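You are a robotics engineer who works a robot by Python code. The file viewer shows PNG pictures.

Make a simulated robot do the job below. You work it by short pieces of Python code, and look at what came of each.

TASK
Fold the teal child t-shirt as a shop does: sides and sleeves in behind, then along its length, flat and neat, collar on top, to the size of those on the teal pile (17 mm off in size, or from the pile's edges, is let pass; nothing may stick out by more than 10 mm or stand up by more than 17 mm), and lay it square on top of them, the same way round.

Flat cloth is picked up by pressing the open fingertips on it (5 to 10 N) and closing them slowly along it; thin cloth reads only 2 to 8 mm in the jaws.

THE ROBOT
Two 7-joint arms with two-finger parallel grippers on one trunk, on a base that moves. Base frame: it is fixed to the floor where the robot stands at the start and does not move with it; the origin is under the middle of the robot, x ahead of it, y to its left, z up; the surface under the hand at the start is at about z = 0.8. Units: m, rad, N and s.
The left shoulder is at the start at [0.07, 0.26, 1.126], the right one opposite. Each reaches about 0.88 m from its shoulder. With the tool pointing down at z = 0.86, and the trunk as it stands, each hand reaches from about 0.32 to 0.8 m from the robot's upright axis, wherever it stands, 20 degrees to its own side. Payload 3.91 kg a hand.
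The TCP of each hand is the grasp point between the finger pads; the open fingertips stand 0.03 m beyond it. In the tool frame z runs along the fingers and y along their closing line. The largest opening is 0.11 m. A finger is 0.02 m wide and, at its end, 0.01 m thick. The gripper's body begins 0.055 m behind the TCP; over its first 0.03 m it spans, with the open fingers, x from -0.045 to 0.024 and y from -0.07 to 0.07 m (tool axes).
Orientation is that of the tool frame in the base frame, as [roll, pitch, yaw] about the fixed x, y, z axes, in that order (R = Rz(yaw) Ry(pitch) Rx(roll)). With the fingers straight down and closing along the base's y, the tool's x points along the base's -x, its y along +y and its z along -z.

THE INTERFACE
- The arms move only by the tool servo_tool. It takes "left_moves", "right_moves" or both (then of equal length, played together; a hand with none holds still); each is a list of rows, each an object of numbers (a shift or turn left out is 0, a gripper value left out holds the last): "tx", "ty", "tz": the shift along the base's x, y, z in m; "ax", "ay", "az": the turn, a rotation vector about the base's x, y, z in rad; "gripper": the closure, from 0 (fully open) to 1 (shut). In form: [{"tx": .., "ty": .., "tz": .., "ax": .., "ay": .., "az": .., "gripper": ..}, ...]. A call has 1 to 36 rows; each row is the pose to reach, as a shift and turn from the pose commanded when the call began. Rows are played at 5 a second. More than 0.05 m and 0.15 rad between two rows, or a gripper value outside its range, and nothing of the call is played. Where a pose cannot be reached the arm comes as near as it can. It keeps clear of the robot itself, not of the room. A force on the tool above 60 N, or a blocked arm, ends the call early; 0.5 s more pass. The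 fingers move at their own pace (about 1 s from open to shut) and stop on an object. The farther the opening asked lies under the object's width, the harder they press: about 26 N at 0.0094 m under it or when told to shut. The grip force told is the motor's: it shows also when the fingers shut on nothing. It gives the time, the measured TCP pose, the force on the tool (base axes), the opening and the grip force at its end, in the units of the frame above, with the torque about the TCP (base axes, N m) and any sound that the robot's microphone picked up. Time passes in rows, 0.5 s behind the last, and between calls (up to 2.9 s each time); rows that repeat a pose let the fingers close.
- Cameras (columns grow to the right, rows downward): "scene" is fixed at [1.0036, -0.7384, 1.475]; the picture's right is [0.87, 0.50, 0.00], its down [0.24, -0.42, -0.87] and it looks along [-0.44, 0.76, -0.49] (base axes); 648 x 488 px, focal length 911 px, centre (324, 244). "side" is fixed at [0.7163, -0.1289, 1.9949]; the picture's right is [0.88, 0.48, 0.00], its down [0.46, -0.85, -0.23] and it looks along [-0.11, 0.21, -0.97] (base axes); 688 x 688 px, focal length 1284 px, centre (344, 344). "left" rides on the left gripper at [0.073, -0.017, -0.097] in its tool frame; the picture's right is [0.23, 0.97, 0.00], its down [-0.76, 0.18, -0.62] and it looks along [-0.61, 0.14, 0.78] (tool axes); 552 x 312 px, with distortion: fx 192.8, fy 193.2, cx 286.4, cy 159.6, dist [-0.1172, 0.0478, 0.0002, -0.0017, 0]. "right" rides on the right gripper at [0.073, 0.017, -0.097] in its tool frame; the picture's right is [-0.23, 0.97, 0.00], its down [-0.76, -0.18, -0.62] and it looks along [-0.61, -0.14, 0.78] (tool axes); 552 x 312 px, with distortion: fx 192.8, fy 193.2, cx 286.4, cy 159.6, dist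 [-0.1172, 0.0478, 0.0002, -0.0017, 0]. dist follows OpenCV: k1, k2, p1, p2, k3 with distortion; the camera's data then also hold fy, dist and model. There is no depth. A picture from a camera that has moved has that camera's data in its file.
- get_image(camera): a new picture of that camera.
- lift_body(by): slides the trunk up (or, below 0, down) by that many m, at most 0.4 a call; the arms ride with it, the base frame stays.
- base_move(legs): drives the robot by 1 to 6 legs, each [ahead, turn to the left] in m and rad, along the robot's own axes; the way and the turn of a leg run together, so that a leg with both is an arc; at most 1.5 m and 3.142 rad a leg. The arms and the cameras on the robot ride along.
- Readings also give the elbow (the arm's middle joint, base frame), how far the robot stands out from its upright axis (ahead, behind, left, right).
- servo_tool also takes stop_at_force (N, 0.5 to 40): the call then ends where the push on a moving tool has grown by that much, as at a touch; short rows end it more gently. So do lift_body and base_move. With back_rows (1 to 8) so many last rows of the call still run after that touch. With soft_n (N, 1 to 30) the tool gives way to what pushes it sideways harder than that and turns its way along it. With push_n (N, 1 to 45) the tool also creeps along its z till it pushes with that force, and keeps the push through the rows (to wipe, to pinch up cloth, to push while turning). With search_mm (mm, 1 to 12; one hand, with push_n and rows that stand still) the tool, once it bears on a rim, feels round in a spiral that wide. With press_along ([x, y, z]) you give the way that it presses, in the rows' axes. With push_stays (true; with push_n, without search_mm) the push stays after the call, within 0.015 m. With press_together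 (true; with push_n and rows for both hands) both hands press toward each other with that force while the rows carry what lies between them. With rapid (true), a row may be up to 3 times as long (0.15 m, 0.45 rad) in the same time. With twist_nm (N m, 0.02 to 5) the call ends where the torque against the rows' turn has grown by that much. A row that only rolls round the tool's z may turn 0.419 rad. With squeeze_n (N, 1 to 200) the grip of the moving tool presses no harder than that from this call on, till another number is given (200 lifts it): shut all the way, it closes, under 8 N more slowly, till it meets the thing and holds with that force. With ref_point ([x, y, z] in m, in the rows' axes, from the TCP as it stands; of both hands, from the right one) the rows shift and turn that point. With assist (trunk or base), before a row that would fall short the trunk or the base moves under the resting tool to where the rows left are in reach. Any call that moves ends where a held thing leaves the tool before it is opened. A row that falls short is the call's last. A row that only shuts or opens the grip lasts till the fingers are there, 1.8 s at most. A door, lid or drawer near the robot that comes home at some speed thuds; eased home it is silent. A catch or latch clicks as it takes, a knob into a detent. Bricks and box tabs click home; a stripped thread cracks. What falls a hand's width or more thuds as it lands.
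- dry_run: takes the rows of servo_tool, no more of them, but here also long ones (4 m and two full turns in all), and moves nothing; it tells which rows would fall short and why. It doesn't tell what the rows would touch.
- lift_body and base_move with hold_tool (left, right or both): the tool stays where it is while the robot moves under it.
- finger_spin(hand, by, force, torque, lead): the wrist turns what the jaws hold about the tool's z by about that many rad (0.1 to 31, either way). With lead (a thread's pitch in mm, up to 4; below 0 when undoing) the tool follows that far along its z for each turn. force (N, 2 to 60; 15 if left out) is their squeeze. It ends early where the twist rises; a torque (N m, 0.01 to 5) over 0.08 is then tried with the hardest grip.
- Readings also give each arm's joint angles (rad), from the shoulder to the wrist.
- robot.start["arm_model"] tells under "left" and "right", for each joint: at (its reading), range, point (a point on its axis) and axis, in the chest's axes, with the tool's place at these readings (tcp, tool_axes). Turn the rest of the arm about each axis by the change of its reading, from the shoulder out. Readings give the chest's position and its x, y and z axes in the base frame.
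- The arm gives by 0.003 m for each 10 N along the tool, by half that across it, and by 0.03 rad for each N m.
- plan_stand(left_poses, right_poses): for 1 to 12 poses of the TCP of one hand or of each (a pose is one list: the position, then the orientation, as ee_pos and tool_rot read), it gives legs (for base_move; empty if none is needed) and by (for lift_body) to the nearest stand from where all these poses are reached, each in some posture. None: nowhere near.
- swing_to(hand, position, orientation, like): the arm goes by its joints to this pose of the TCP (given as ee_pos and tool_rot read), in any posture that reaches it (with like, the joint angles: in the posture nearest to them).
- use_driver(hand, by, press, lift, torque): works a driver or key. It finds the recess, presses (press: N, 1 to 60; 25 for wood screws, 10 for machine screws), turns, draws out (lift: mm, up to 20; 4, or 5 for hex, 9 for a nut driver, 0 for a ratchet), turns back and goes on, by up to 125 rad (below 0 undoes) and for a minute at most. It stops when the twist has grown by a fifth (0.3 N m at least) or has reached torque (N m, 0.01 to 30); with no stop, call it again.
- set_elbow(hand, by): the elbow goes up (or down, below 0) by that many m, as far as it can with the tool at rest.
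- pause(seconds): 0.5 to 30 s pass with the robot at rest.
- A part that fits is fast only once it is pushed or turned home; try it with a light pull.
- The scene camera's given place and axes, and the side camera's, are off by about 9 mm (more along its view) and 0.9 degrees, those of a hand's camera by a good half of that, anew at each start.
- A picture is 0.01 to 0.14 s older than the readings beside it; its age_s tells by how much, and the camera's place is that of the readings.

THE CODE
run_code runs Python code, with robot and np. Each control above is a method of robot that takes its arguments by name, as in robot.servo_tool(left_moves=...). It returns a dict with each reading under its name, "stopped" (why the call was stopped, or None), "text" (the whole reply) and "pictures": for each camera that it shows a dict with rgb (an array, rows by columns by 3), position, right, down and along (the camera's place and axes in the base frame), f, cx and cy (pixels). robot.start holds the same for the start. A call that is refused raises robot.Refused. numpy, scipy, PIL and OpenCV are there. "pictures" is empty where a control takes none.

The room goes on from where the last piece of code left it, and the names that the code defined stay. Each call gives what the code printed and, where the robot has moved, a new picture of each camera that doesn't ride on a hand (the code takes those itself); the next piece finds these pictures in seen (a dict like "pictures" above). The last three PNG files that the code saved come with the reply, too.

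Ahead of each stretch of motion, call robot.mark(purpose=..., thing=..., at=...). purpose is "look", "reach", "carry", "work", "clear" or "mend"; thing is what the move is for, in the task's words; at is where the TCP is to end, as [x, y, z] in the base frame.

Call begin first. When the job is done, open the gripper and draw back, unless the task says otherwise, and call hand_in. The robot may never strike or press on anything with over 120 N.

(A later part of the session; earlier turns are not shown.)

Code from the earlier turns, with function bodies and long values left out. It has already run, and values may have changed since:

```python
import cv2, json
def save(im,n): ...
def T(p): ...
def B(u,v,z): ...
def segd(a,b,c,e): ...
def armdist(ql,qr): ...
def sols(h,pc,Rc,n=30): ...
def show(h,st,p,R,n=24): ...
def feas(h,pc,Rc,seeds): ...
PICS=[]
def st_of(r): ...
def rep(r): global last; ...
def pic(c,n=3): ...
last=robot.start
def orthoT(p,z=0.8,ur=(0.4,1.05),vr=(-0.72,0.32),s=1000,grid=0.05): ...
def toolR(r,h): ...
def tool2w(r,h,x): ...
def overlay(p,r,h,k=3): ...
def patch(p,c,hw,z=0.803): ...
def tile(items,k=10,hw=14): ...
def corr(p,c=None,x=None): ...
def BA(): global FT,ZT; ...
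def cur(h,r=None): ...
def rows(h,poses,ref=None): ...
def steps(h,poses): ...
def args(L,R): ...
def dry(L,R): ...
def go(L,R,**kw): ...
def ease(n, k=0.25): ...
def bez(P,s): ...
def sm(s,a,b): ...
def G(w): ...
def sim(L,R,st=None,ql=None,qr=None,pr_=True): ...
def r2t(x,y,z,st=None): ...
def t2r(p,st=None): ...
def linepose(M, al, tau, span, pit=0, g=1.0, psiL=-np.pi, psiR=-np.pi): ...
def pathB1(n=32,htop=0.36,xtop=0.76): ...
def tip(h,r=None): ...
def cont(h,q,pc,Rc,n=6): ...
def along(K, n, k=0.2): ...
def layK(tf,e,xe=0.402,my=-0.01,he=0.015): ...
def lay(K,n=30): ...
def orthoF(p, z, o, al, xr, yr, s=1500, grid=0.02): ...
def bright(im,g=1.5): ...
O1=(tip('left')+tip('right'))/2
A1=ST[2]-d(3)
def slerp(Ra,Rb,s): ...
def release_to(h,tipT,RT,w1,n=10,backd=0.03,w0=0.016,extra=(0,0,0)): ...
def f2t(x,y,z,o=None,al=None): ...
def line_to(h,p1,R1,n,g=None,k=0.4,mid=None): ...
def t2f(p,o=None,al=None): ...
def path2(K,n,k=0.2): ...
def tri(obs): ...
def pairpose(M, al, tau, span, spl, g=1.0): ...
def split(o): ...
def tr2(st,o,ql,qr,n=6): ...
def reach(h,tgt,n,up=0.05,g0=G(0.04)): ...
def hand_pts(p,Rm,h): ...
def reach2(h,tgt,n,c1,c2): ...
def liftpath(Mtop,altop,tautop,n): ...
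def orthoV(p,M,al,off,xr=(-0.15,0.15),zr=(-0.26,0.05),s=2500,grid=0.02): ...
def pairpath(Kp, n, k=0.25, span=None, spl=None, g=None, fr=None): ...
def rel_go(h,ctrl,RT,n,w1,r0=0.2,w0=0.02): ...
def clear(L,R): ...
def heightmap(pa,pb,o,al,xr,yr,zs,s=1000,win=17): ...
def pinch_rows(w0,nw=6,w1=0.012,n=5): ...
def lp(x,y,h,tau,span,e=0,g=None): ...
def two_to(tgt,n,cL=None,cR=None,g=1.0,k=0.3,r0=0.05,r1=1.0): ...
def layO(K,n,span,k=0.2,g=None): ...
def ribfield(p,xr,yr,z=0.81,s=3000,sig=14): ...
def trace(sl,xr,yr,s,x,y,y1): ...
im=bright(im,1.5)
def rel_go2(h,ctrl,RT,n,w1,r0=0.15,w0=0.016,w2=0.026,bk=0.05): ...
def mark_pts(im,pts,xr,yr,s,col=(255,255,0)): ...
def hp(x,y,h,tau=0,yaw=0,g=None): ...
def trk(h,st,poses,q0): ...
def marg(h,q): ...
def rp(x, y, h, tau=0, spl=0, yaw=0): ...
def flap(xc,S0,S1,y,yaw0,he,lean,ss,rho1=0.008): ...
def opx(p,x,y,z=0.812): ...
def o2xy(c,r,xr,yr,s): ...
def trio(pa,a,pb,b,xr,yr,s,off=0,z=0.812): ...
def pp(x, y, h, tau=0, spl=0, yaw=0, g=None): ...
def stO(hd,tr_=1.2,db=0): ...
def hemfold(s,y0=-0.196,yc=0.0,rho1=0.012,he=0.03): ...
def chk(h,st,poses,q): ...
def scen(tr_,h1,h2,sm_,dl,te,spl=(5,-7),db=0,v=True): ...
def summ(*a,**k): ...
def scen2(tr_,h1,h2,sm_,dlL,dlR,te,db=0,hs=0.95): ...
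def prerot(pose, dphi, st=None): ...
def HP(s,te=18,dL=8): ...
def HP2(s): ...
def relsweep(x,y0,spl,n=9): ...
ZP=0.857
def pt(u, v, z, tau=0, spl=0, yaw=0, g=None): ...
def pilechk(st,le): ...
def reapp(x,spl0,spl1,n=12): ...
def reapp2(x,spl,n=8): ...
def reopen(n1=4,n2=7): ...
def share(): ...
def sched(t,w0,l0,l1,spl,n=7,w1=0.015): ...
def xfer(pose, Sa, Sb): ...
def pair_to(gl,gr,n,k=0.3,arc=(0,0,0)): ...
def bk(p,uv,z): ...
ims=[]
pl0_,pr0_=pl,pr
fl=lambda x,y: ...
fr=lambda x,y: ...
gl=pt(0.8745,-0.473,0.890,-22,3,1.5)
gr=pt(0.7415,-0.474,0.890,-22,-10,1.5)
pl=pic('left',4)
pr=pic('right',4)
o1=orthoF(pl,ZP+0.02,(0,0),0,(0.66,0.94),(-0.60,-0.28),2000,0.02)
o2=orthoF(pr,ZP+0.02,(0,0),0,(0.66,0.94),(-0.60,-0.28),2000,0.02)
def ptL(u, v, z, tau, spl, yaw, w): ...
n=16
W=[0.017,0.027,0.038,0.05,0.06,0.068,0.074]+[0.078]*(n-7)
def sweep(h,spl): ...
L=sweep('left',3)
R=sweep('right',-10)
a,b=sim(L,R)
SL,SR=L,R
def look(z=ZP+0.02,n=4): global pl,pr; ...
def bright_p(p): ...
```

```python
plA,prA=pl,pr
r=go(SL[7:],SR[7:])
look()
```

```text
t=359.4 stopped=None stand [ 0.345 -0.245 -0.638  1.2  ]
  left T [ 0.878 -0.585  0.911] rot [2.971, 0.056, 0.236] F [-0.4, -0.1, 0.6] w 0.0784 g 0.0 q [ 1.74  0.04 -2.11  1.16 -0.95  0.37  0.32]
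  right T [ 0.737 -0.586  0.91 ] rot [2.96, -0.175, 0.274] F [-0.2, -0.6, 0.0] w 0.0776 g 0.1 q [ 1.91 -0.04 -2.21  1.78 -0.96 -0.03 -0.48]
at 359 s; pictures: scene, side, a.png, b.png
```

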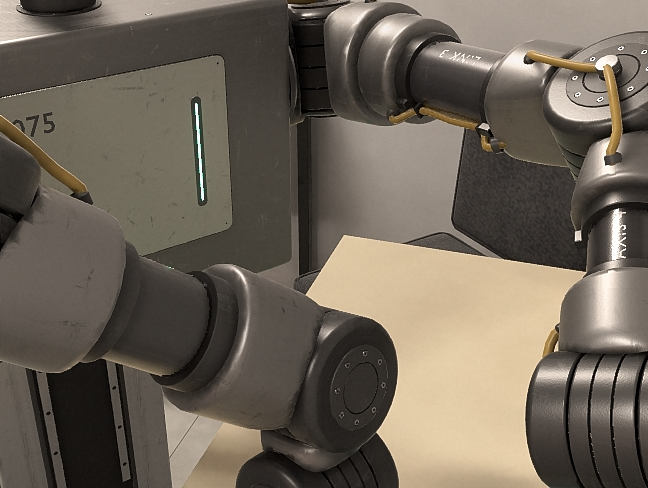

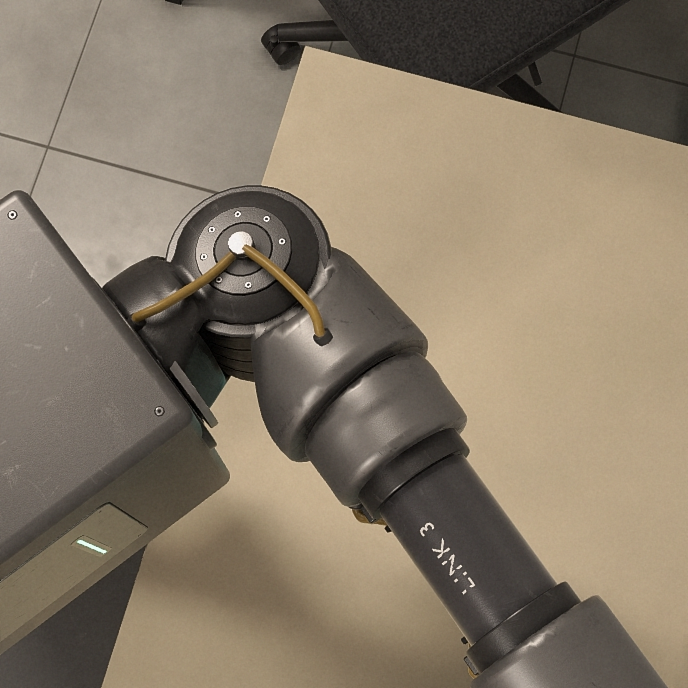

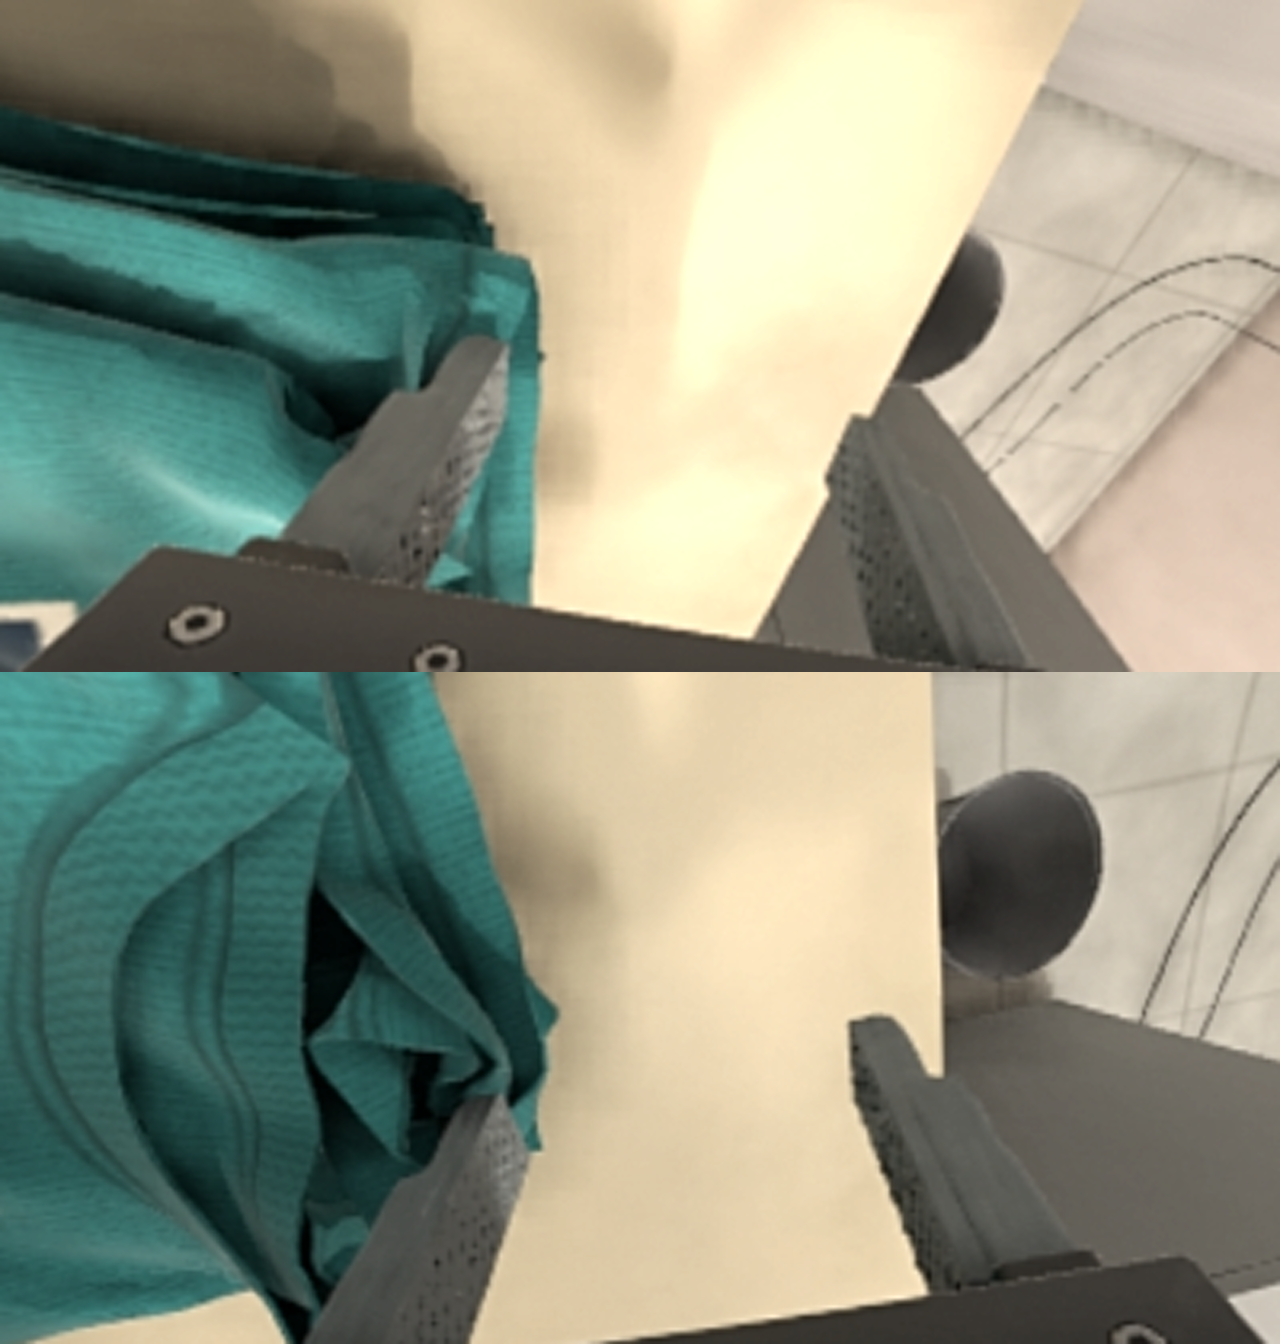

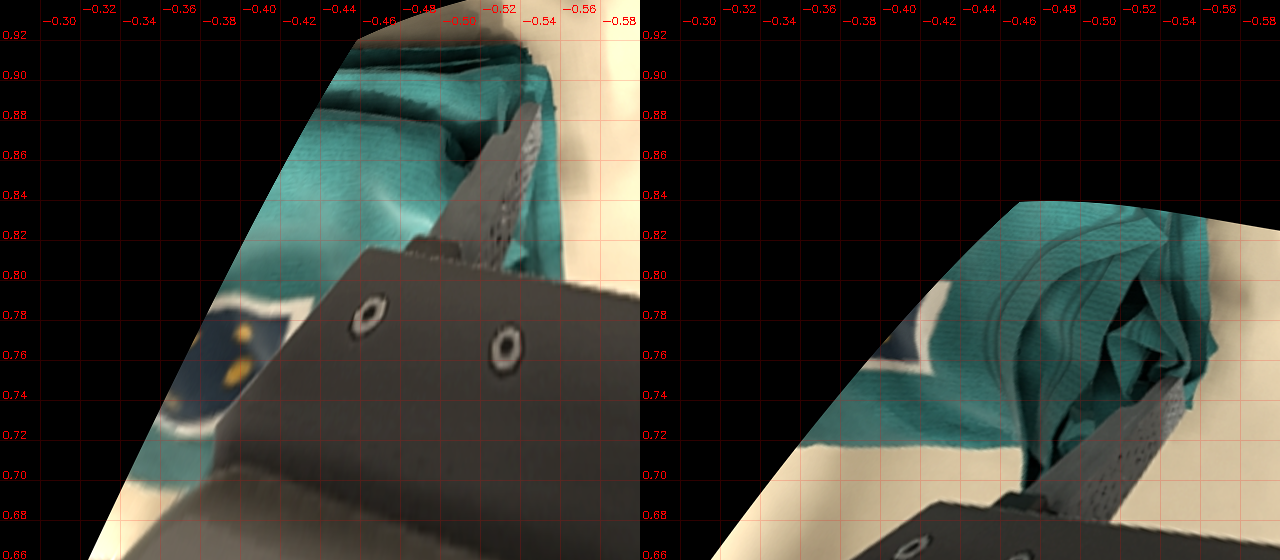

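```python
plB,prB=pl,pr
gl=pt(0.868,-0.47,1.0,0,4,1.5); gr=pt(0.735,-0.47,1.0,0,-10,1.5)
L,R=two_to([gl,gr],12,cL=[(0,0.003,0.06),(0,0.02,0.11)],cR=[(0,0.003,0.06),(0,0.02,0.11)],g=0.0,k=0.3)
L=[(p,Rm,G(0.078+0.032*sm(i/11,0.45,1))) for i,(p,Rm,g) in enumerate(L)]; R=[(p,Rm,G(0.078+0.032*sm(i/11,0.45,1))) for i,(p,Rm,g) in enumerate(R)]
print(steps('left',L),min(clear(L,R)),max(hand_pts(l[0],l[1],'left')[:,0].max() for l in L))
t=robot.dry_run(**args(L,R))['text']; print(t)
if t=='every row is in reach':
    robot.mark(purpose='clear',thing='teal t-shirt on the pile',at=B(*gl[0]).tolist())
    r=go(L,R); look()
```

```text
(np.float64(0.022936112750880814), 0.029405266836051054) 0.017 0.9842589955929856
every row is in reach
t=362.4 stopped=None stand [ 0.345 -0.245 -0.638  1.2  ]
  left T [ 0.869 -0.471  1.03 ] rot [3.136, 0.066, 0.237] F [-0.2, -0.4, 0.3] w 0.11 g 0.0 q [ 2.02  0.25 -2.05  1.57 -1.17  0.5   0.4 ]
  right T [ 0.729 -0.47   1.03 ] rot [3.136, -0.175, 0.239] F [-0.3, -0.6, -0.6] w 0.1075 g 0.0 q [ 2.11 -0.09 -1.92  1.86 -0.99  0.24 -0.26]
at 362 s; pictures: scene, side, a.png, b.png
```

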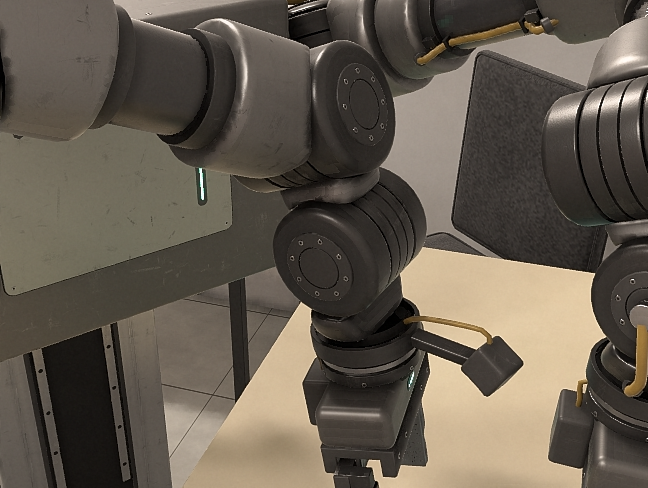

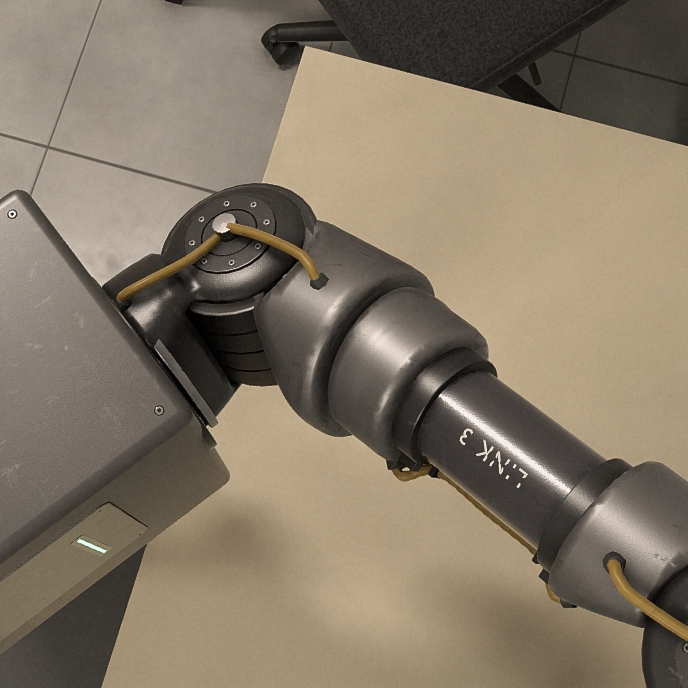

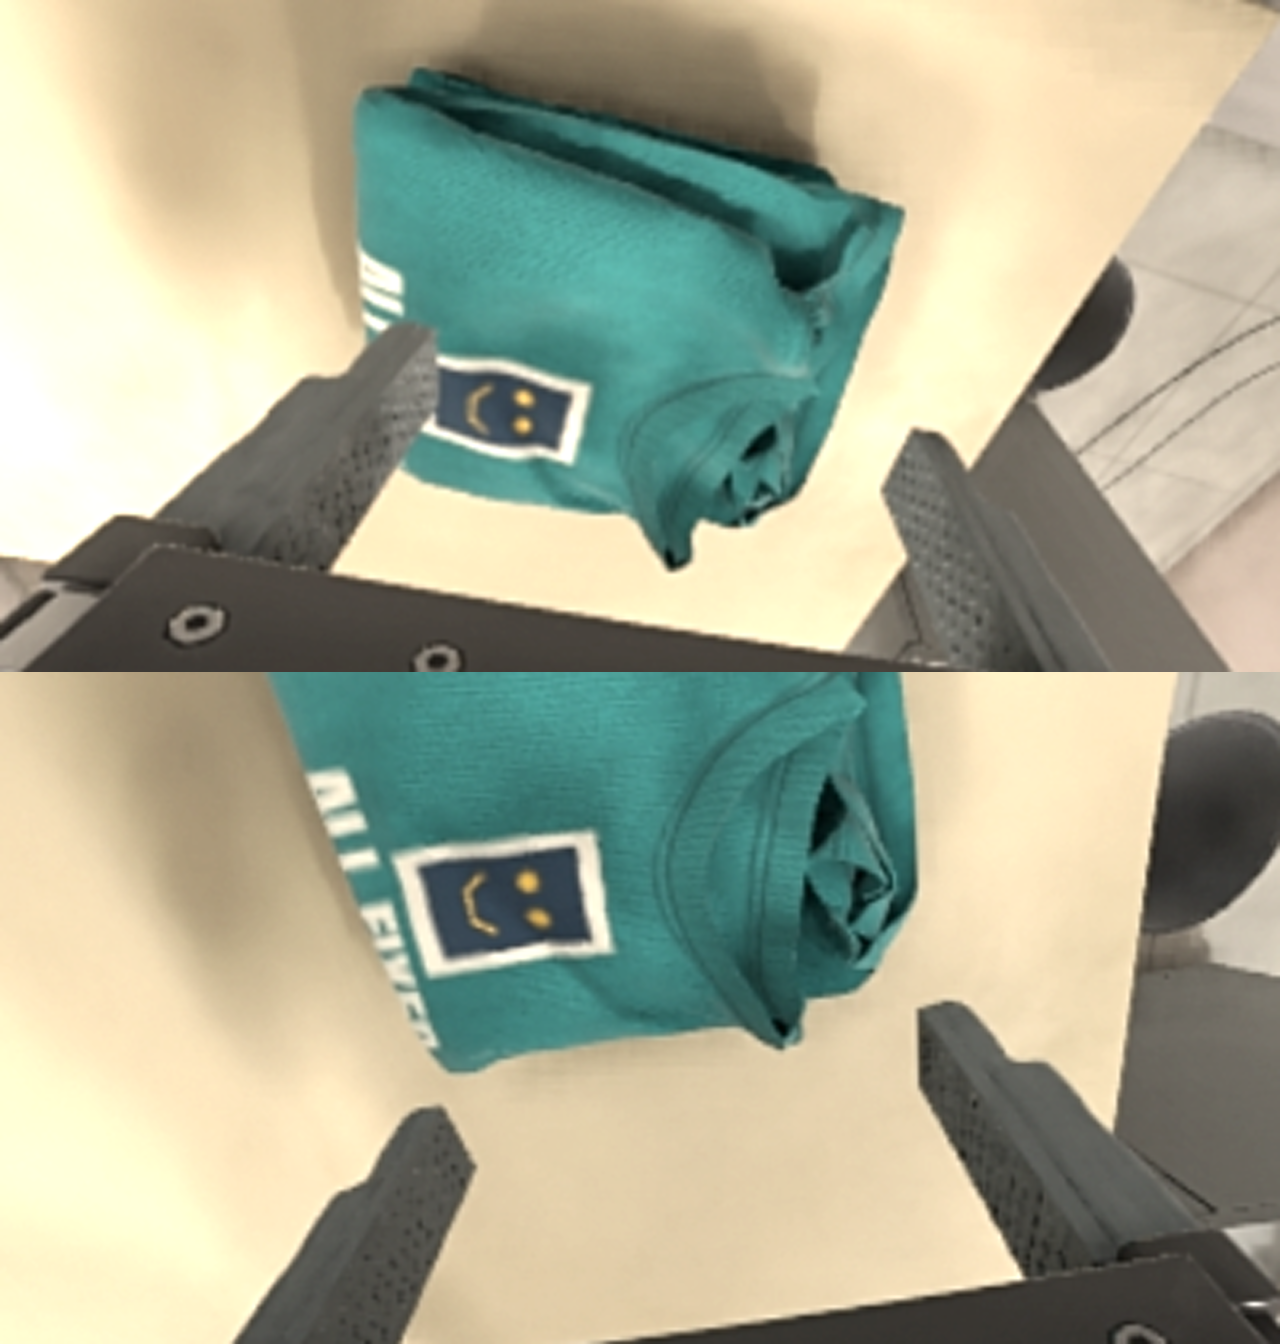

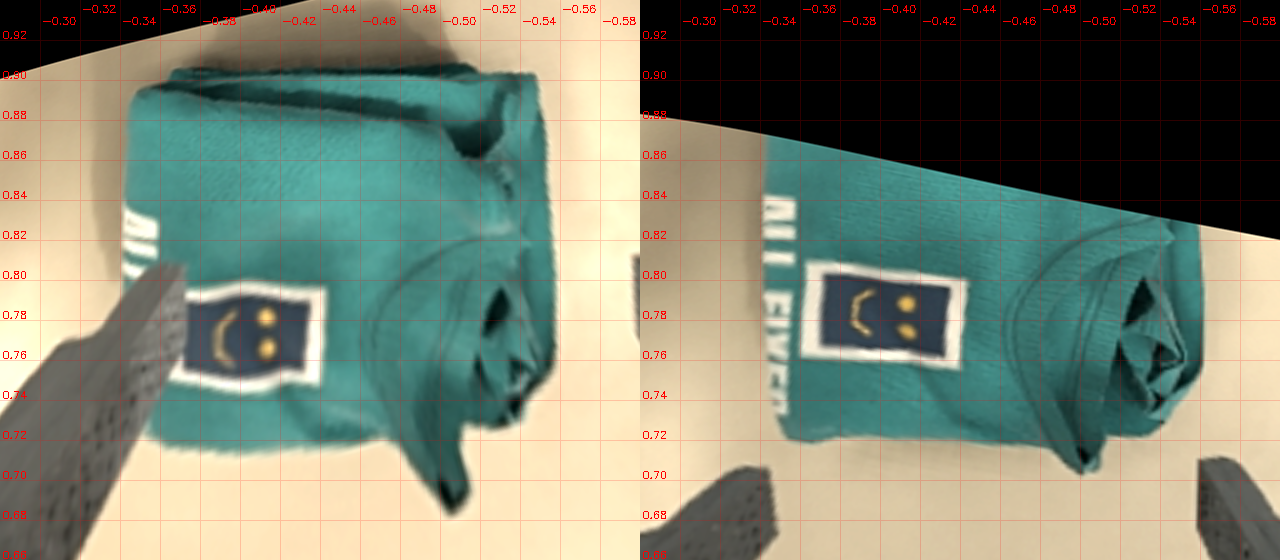

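```python
pl=pic('left',8);pr=pic('right',8); plC,prC=pl,pr
print(len(PICS)); print([(i,p['cam'],round(p['state']['clock'])) for i,p in enumerate(PICS)])
save(cv2.resize(bright(pl['rgb'][10:190,170:370],1.4),None,fx=6,fy=6,interpolation=cv2.INTER_CUBIC),'a.png')
save(cv2.resize(bright(pr['rgb'][0:140,150:370],1.4),None,fx=6,fy=6,interpolation=cv2.INTER_CUBIC),'b.png')
```

```text
239
[(0, 'left', 0), (1, 'right', 0), (2, 'left', 4), (3, 'right', 4), (4, 'left', 7), (5, 'right', 7), (6, 'left', 13), (7, 'right', 13), (8, 'left', 24), (9, 'right', 24), (10, 'left', 26), (11, 'right', 26), (12, 'left', 35), (13, 'right', 35), (14, 'left', 43), (15, 'right', 43), (16, 'side', 43), (17, 'scene', 43), (18, 'side', 46), (19, 'scene', 46), (20, 'left', 46), (21, 'right', 46), (22, 'left', 48), (23, 'right', 48), (24, 'side', 48), (25, 'left', 59), (26, 'right', 59), (27, 'side', 59), (28, 'left', 63), (29, 'right', 63), (30, 'side', 63), (31, 'scene', 63), (32, 'left', 68), (33, 'right', 68), (34, 'side', 68), (35, 'scene', 68), (36, 'left', 72), (37, 'right', 72), (38, 'side', 72), (39, 'scene', 72), (40, 'left', 74), (41, 'right', 74), (42, 'side', 74), (43, 'scene', 74), (44, 'left', 78), (45, 'right', 78), (46, 'side', 78), (47, 'scene', 78), (48, 'left', 88), (49, 'right', 88), (50, 'side', 88), (51, 'scene', 88), (52, 'left', 94), (53, 'right', 94), (54, 'side', 94), (55, 'scene', 94), (56, 'left', 100), (57, 'right', 100), (58, 'side', 100), (59, 'scene', 100), (60, 'left', 102), (61, 'right', 102), (62, 'scene', 102), (63, 'left', 106), (64, 'right', 106), (65, 'scene', 106), (66, 'left', 111), (67, 'right', 111), (68, 'scene', 111), (69, 'left', 116), (70, 'right', 116), (71, 'scene', 116), (72, 'left', 122), (73, 'right', 122), (74, 'scene', 122), (75, 'side', 122), (76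, 'left', 131), (77, 'scene', 131), (78, 'left', 136), (79, 'scene', 136), (80, 'side', 136), (81, 'left', 136), (82, 'scene', 136), (83, 'left', 144), (84, 'side', 154), (85, 'left', 154), (86, 'side', 154), (87, 'scene', 154), (88, 'right', 154), (89, 'right', 159), (90, 'right', 170), (91, 'scene', 174), (92, 'left', 174), (93, 'right', 174), (94, 'scene', 177), (95, 'side', 177), (96, 'left', 177), (97, 'right', 177), (98, 'side', 177), (99, 'scene', 177), (100, 'side', 182), (101, 'scene', 182), (102, 'right', 182), (103, 'left', 182), (104, 'side', 192), (105, 'side', 192), (106, 'scene', 192), (107, 'side', 196), (108, 'left', 196), (109, 'right', 196), (110, 'side', 205), (111, 'left', 205), (112, 'right', 205), (113, 'side', 210), (114, 'scene', 210), (115, 'left', 210), (116, 'right', 210), (117, 'side', 220), (118, 'side', 220), (119, 'scene', 220), (120, 'side', 225), (121, 'side', 229), (122, 'left', 229), (123, 'right', 229), (124, 'side', 239), (125, 'left', 239), (126, 'right', 239), (127, 'side', 244), (128, 'scene', 244), (129, 'left', 244), (130, 'right', 244), (131, 'side', 246), (132, 'scene', 246), (133, 'left', 246), (134, 'right', 246), (135, 'side', 250), (136, 'scene', 250), (137, 'left', 250), (138, 'right', 250), (139, 'side', 250), (140, 'left', 250), (141, 'scene', 250), (142, 'right', 250), (143, 'left', 252), (144, 'right', 252), (145, 'scene', 252), (146, 'left', 256), (147, 'right', 256), (148, 'side', 266), (149, 'scene', 266), (150, 'left', 266), (151, 'right', 266), (152, 'side', 270), (153, 'scene', 270), (154, 'left', 270), (155, 'right', 270), (156, 'scene', 280), (157, 'left', 280), (158, 'right', 280), (159, 'side', 280), (160, 'scene', 280), (161, 'left', 280), (162, 'right', 280), (163, 'side', 282), (164, 'scene', 282), (165,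 'left', 282), (166, 'right', 282), (167, 'side', 282), (168, 'side', 285), (169, 'scene', 285), (170, 'left', 285), (171, 'right', 285), (172, 'side', 286), (173, 'scene', 286), (174, 'left', 286), (175, 'right', 286), (176, 'scene', 289), (177, 'left', 289), (178, 'right', 289), (179, 'scene', 294), (180, 'left', 294), (181, 'right', 294), (182, 'scene', 301), (183, 'left', 301), (184, 'right', 301), (185, 'left', 303), (186, 'scene', 310), (187, 'left', 310), (188, 'right', 310), (189, 'scene', 314), (190, 'left', 314), (191, 'right', 314), (192, 'scene', 317), (193, 'left', 317), (194, 'right', 317), (195, 'scene', 318), (196, 'left', 318), (197, 'right', 318), (198, 'side', 318), (199, 'scene', 322), (200, 'left', 322), (201, 'right', 322), (202, 'left', 323), (203, 'right', 323), (204, 'scene', 328), (205, 'left', 328), (206, 'right', 328), (207, 'scene', 330), (208, 'left', 330), (209, 'right', 330), (210, 'scene', 333), (211, 'left', 333), (212, 'right', 333), (213, 'left', 342), (214, 'right', 342), (215, 'left', 342), (216, 'right', 342), (217, 'left', 342), (218, 'right', 342), (219, 'left', 342), (220, 'right', 342), (221, 'left', 342), (222, 'right', 342), (223, 'left', 342), (224, 'right', 342), (225, 'left', 349), (226, 'right', 349), (227, 'left', 349), (228, 'right', 349), (229, 'left', 355), (230, 'right', 355), (231, 'left', 357), (232, 'right', 357), (233, 'left', 359), (234, 'right', 359), (235, 'left', 362), (236, 'right', 362), (237, 'left', 362), (238, 'right', 362)]
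at 362 s; pictures: a.png, b.png
```

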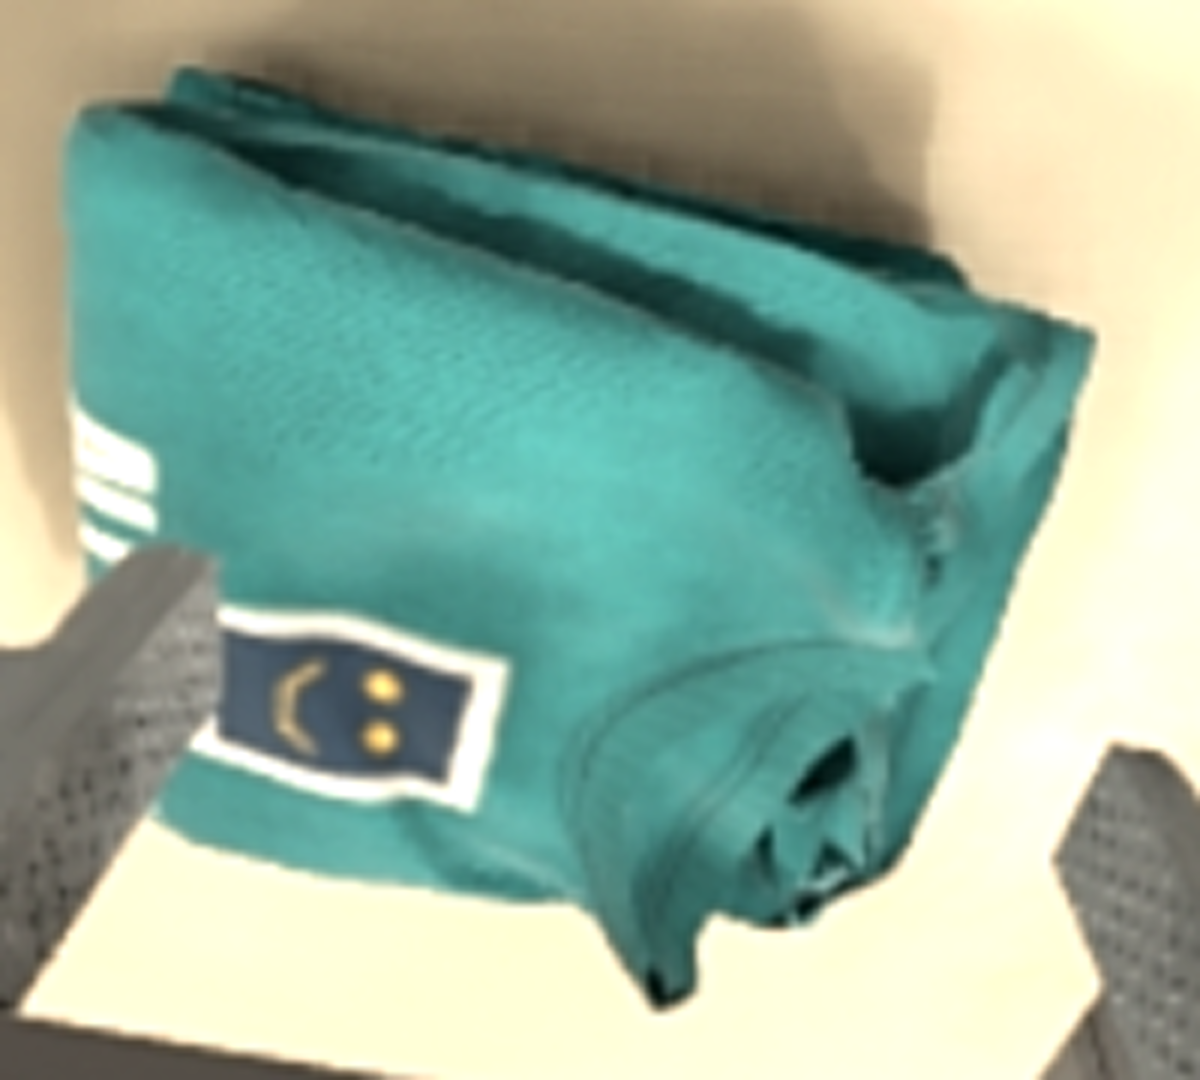

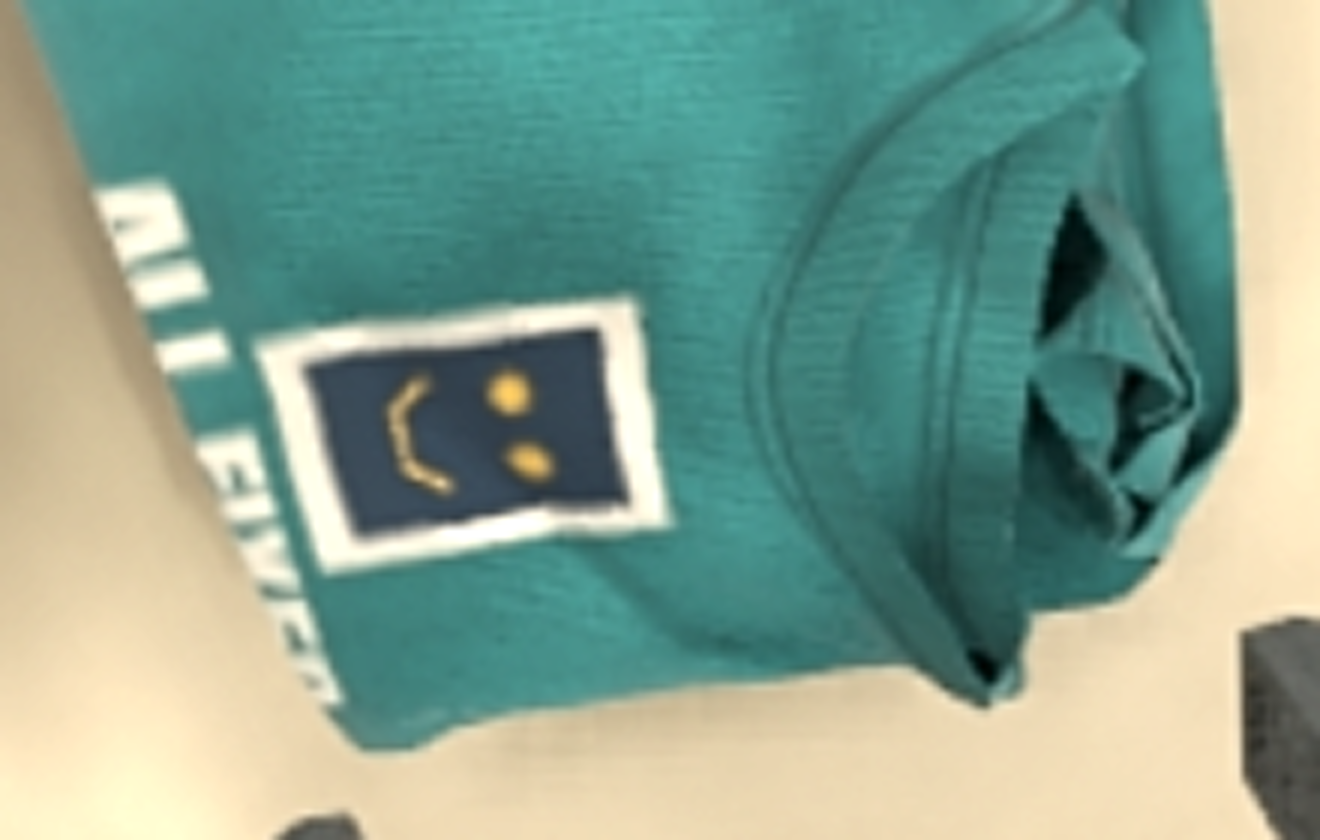

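```python
fl=lambda x,y: np.array([[170+(x+.5)/6-.5,10+(y+.5)/6-.5]]); fr=lambda x,y: np.array([[150+(x+.5)/6-.5,(y+.5)/6-.5]])
for nm,a,b in [('A top',(158,458),(165,180)),('smile far',(322,664),(425,380)),('smile near',(312,750),(448,490)),('eye far',(383,687),(508,393)),('eye near',(380,738),(530,462)),('print TR far',(510,660),(636,298)),('print TR near',(474,810),(673,525)),('collar far tip',(935,676),(1143,63)),('collar near tip',(660,1010),(988,708)),('hole apex',(856,738),(1077,193)),('hole base',(792,802),(1042,335)),('near fold corner',(165,828),(375,750)),('hem bunch',(868,868),(1195,400))]:
    X,e=tri([(pl,fl(*a)),(pr,fr(*b))]); print(nm,X.round(3),e[0],e[1])
zs=np.arange(0.845,0.94,0.002)
Hm,Sc=heightmap(pl,pr,(0,0),0,(0.68,0.86),(-0.58,-0.32),zs,1500,21)
import matplotlib; matplotlib.use('Agg'); import matplotlib.pyplot as plt
fig,ax=plt.subplots(1,1,figsize=(11,7)); im=ax.imshow(np.where(Sc>0.6,Hm,np.nan),extent=(-0.32,-0.58,0.68,0.86),cmap='turbo',vmin=0.85,vmax=0.93); plt.colorbar(im); fig.canvas.draw(); save(np.asarray(fig.canvas.buffer_rgba())[...,:3].copy(),'a.png')
ims=[orthoF(PICS[i],0.812,O1,A1,(-0.08,0.30),(-0.30,0.28),1100,0.02) for i in (105,118,127,135)]
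save(np.vstack([np.hstack(ims[:2]),np.hstack(ims[2:])]),'b.png')
```

```text
A top [ 0.837 -0.366  0.894] [[-0.3  0. ]] [[ 0.3 -0.1]]
smile far [ 0.794 -0.401  0.891] [[ 0.1 -0. ]] [[-0.1  0. ]]
smile near [ 0.773 -0.401  0.897] [[ 0.1 -0. ]] [[-0.1  0.1]]
eye far [ 0.788 -0.415  0.887] [[ 0.3 -0. ]] [[-0.3  0.1]]
eye near [ 0.775 -0.416  0.889] [[ 0.4 -0. ]] [[-0.5  0.2]]
print TR far [ 0.8   -0.444  0.882] [[ 0.5 -0. ]] [[-0.5  0.2]]
print TR near [ 0.756 -0.441  0.887] [[ 0.4 -0. ]] [[-0.5  0.2]]
collar far tip [ 0.82  -0.545  0.88 ] [[0.8 0.1]] [[-1.   0.5]]
collar near tip [ 0.711 -0.5    0.902] [[-0.4 -0. ]] [[ 0.5 -0.2]]
hole apex [ 0.801 -0.53   0.885] [[0.5 0.1]] [[-0.6  0.3]]
hole base [ 0.778 -0.521  0.884] [[0.4 0.1]] [[-0.5  0.2]]
near fold corner [ 0.72  -0.356  0.876] [[ 0.2 -0. ]] [[-0.2  0.1]]
hem bunch [ 0.76  -0.549  0.883] [[0.9 0.2]] [[-1.3  0.5]]
Traceback (most recent call last):
  File "code153", line 7, in <module>
    import matplotlib; matplotlib.use('Agg'); import matplotlib.pyplot as plt
    ^^^^^^^^^^^^^^^^^
ModuleNotFoundError: No module named 'matplotlib'
at 362 s; pictures: none, as the robot has not moved
```

```python
def hshow(pa,pb,xr=(0.68,0.86),yr=(-0.58,-0.32),z0=0.85,z1=0.92,th=0.6):
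    zs=np.arange(z0-0.005,z1+0.02,0.002); Hm,Sc=heightmap(pa,pb,(0,0),0,xr,yr,zs,1500,21)
    c=cv2.applyColorMap(np.clip((Hm-z0)/(z1-z0)*255,0,255).astype(np.uint8),cv2.COLORMAP_TURBO)[...,::-1].copy(); c[Sc<th]=0
    c=cv2.resize(c,None,fx=3,fy=3,interpolation=cv2.INTER_NEAREST); base=orthoF(bright_p(pb),0.885,(0,0),0,xr,yr,4500,0.02); c=cv2.addWeighted(c,0.6,base[:c.shape[0],:c.shape[1]],0.5,0)
    for i in range(15,Hm.shape[0],22):
        for j in range(15,Hm.shape[1],22):
            if Sc[i,j]>th: cv2.putText(c,'%d'%round((Hm[i,j]-0.8)*1000),(j*3-12,i*3+5),0,0.5,(255,255,255),2)
    return c
save(hshow(pl,pr),'a.png')
ims=[orthoF(PICS[i],0.812,O1,A1,(-0.08,0.30),(-0.30,0.28),1100,0.02) for i in (105,118,127,135)]
save(np.vstack([np.hstack(ims[:2]),np.hstack(ims[2:])]),'b.png')
```

```text
at 362 s; pictures: a.png, b.png
```

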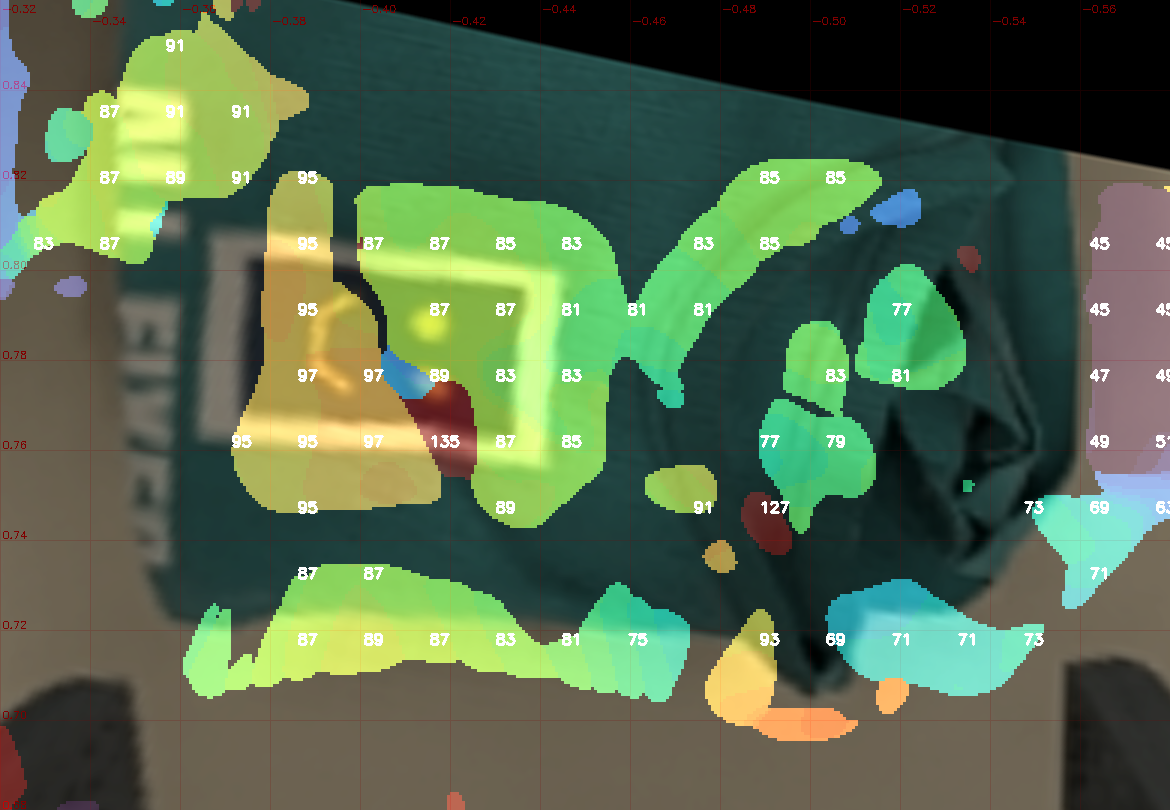

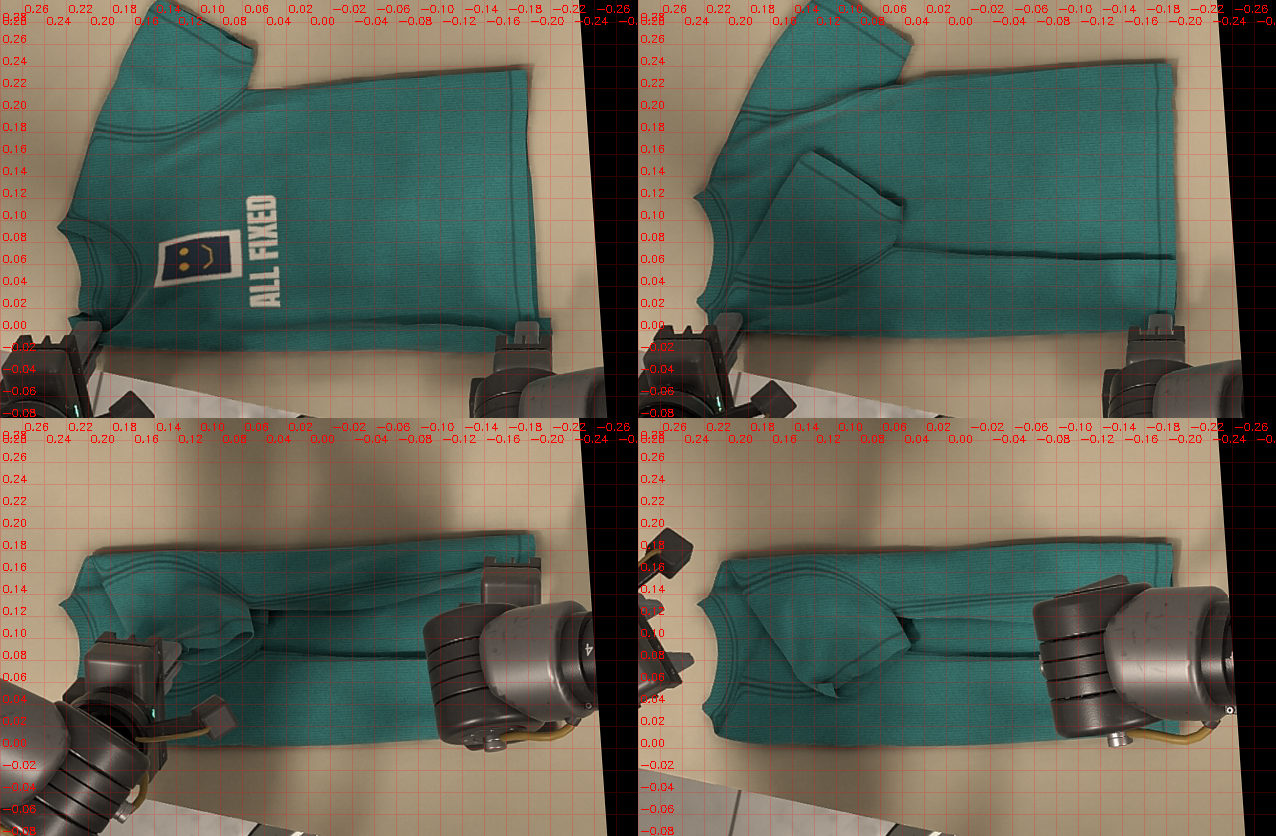

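```python
print(np.round(robot.start['arm_model']['right']['range'],2).tolist()); print(np.round(robot.start['arm_model']['left']['range'],2).tolist())
ims=[cv2.resize(p['rgb'],None,fx=1.5,fy=1.5,interpolation=cv2.INTER_CUBIC) for p in (plC,prC,plB,prB,pl0_,pr0_)]
save(np.vstack([np.hstack(ims[0:2]),np.hstack(ims[2:4]),np.hstack(ims[4:6])]),'a.png')
```

```text
[[-1.15, 2.97], [-0.4, 2.57], [-2.57, 2.57], [0.03, 2.51], [-1.47, 1.47], [-2.01, 2.01], [-3.0, 3.0]]
[[-1.15, 2.97], [-0.4, 2.57], [-2.57, 2.57], [0.03, 2.51], [-1.47, 1.47], [-2.01, 2.01], [-3.0, 3.0]]
at 362 s; pictures: a.png
```

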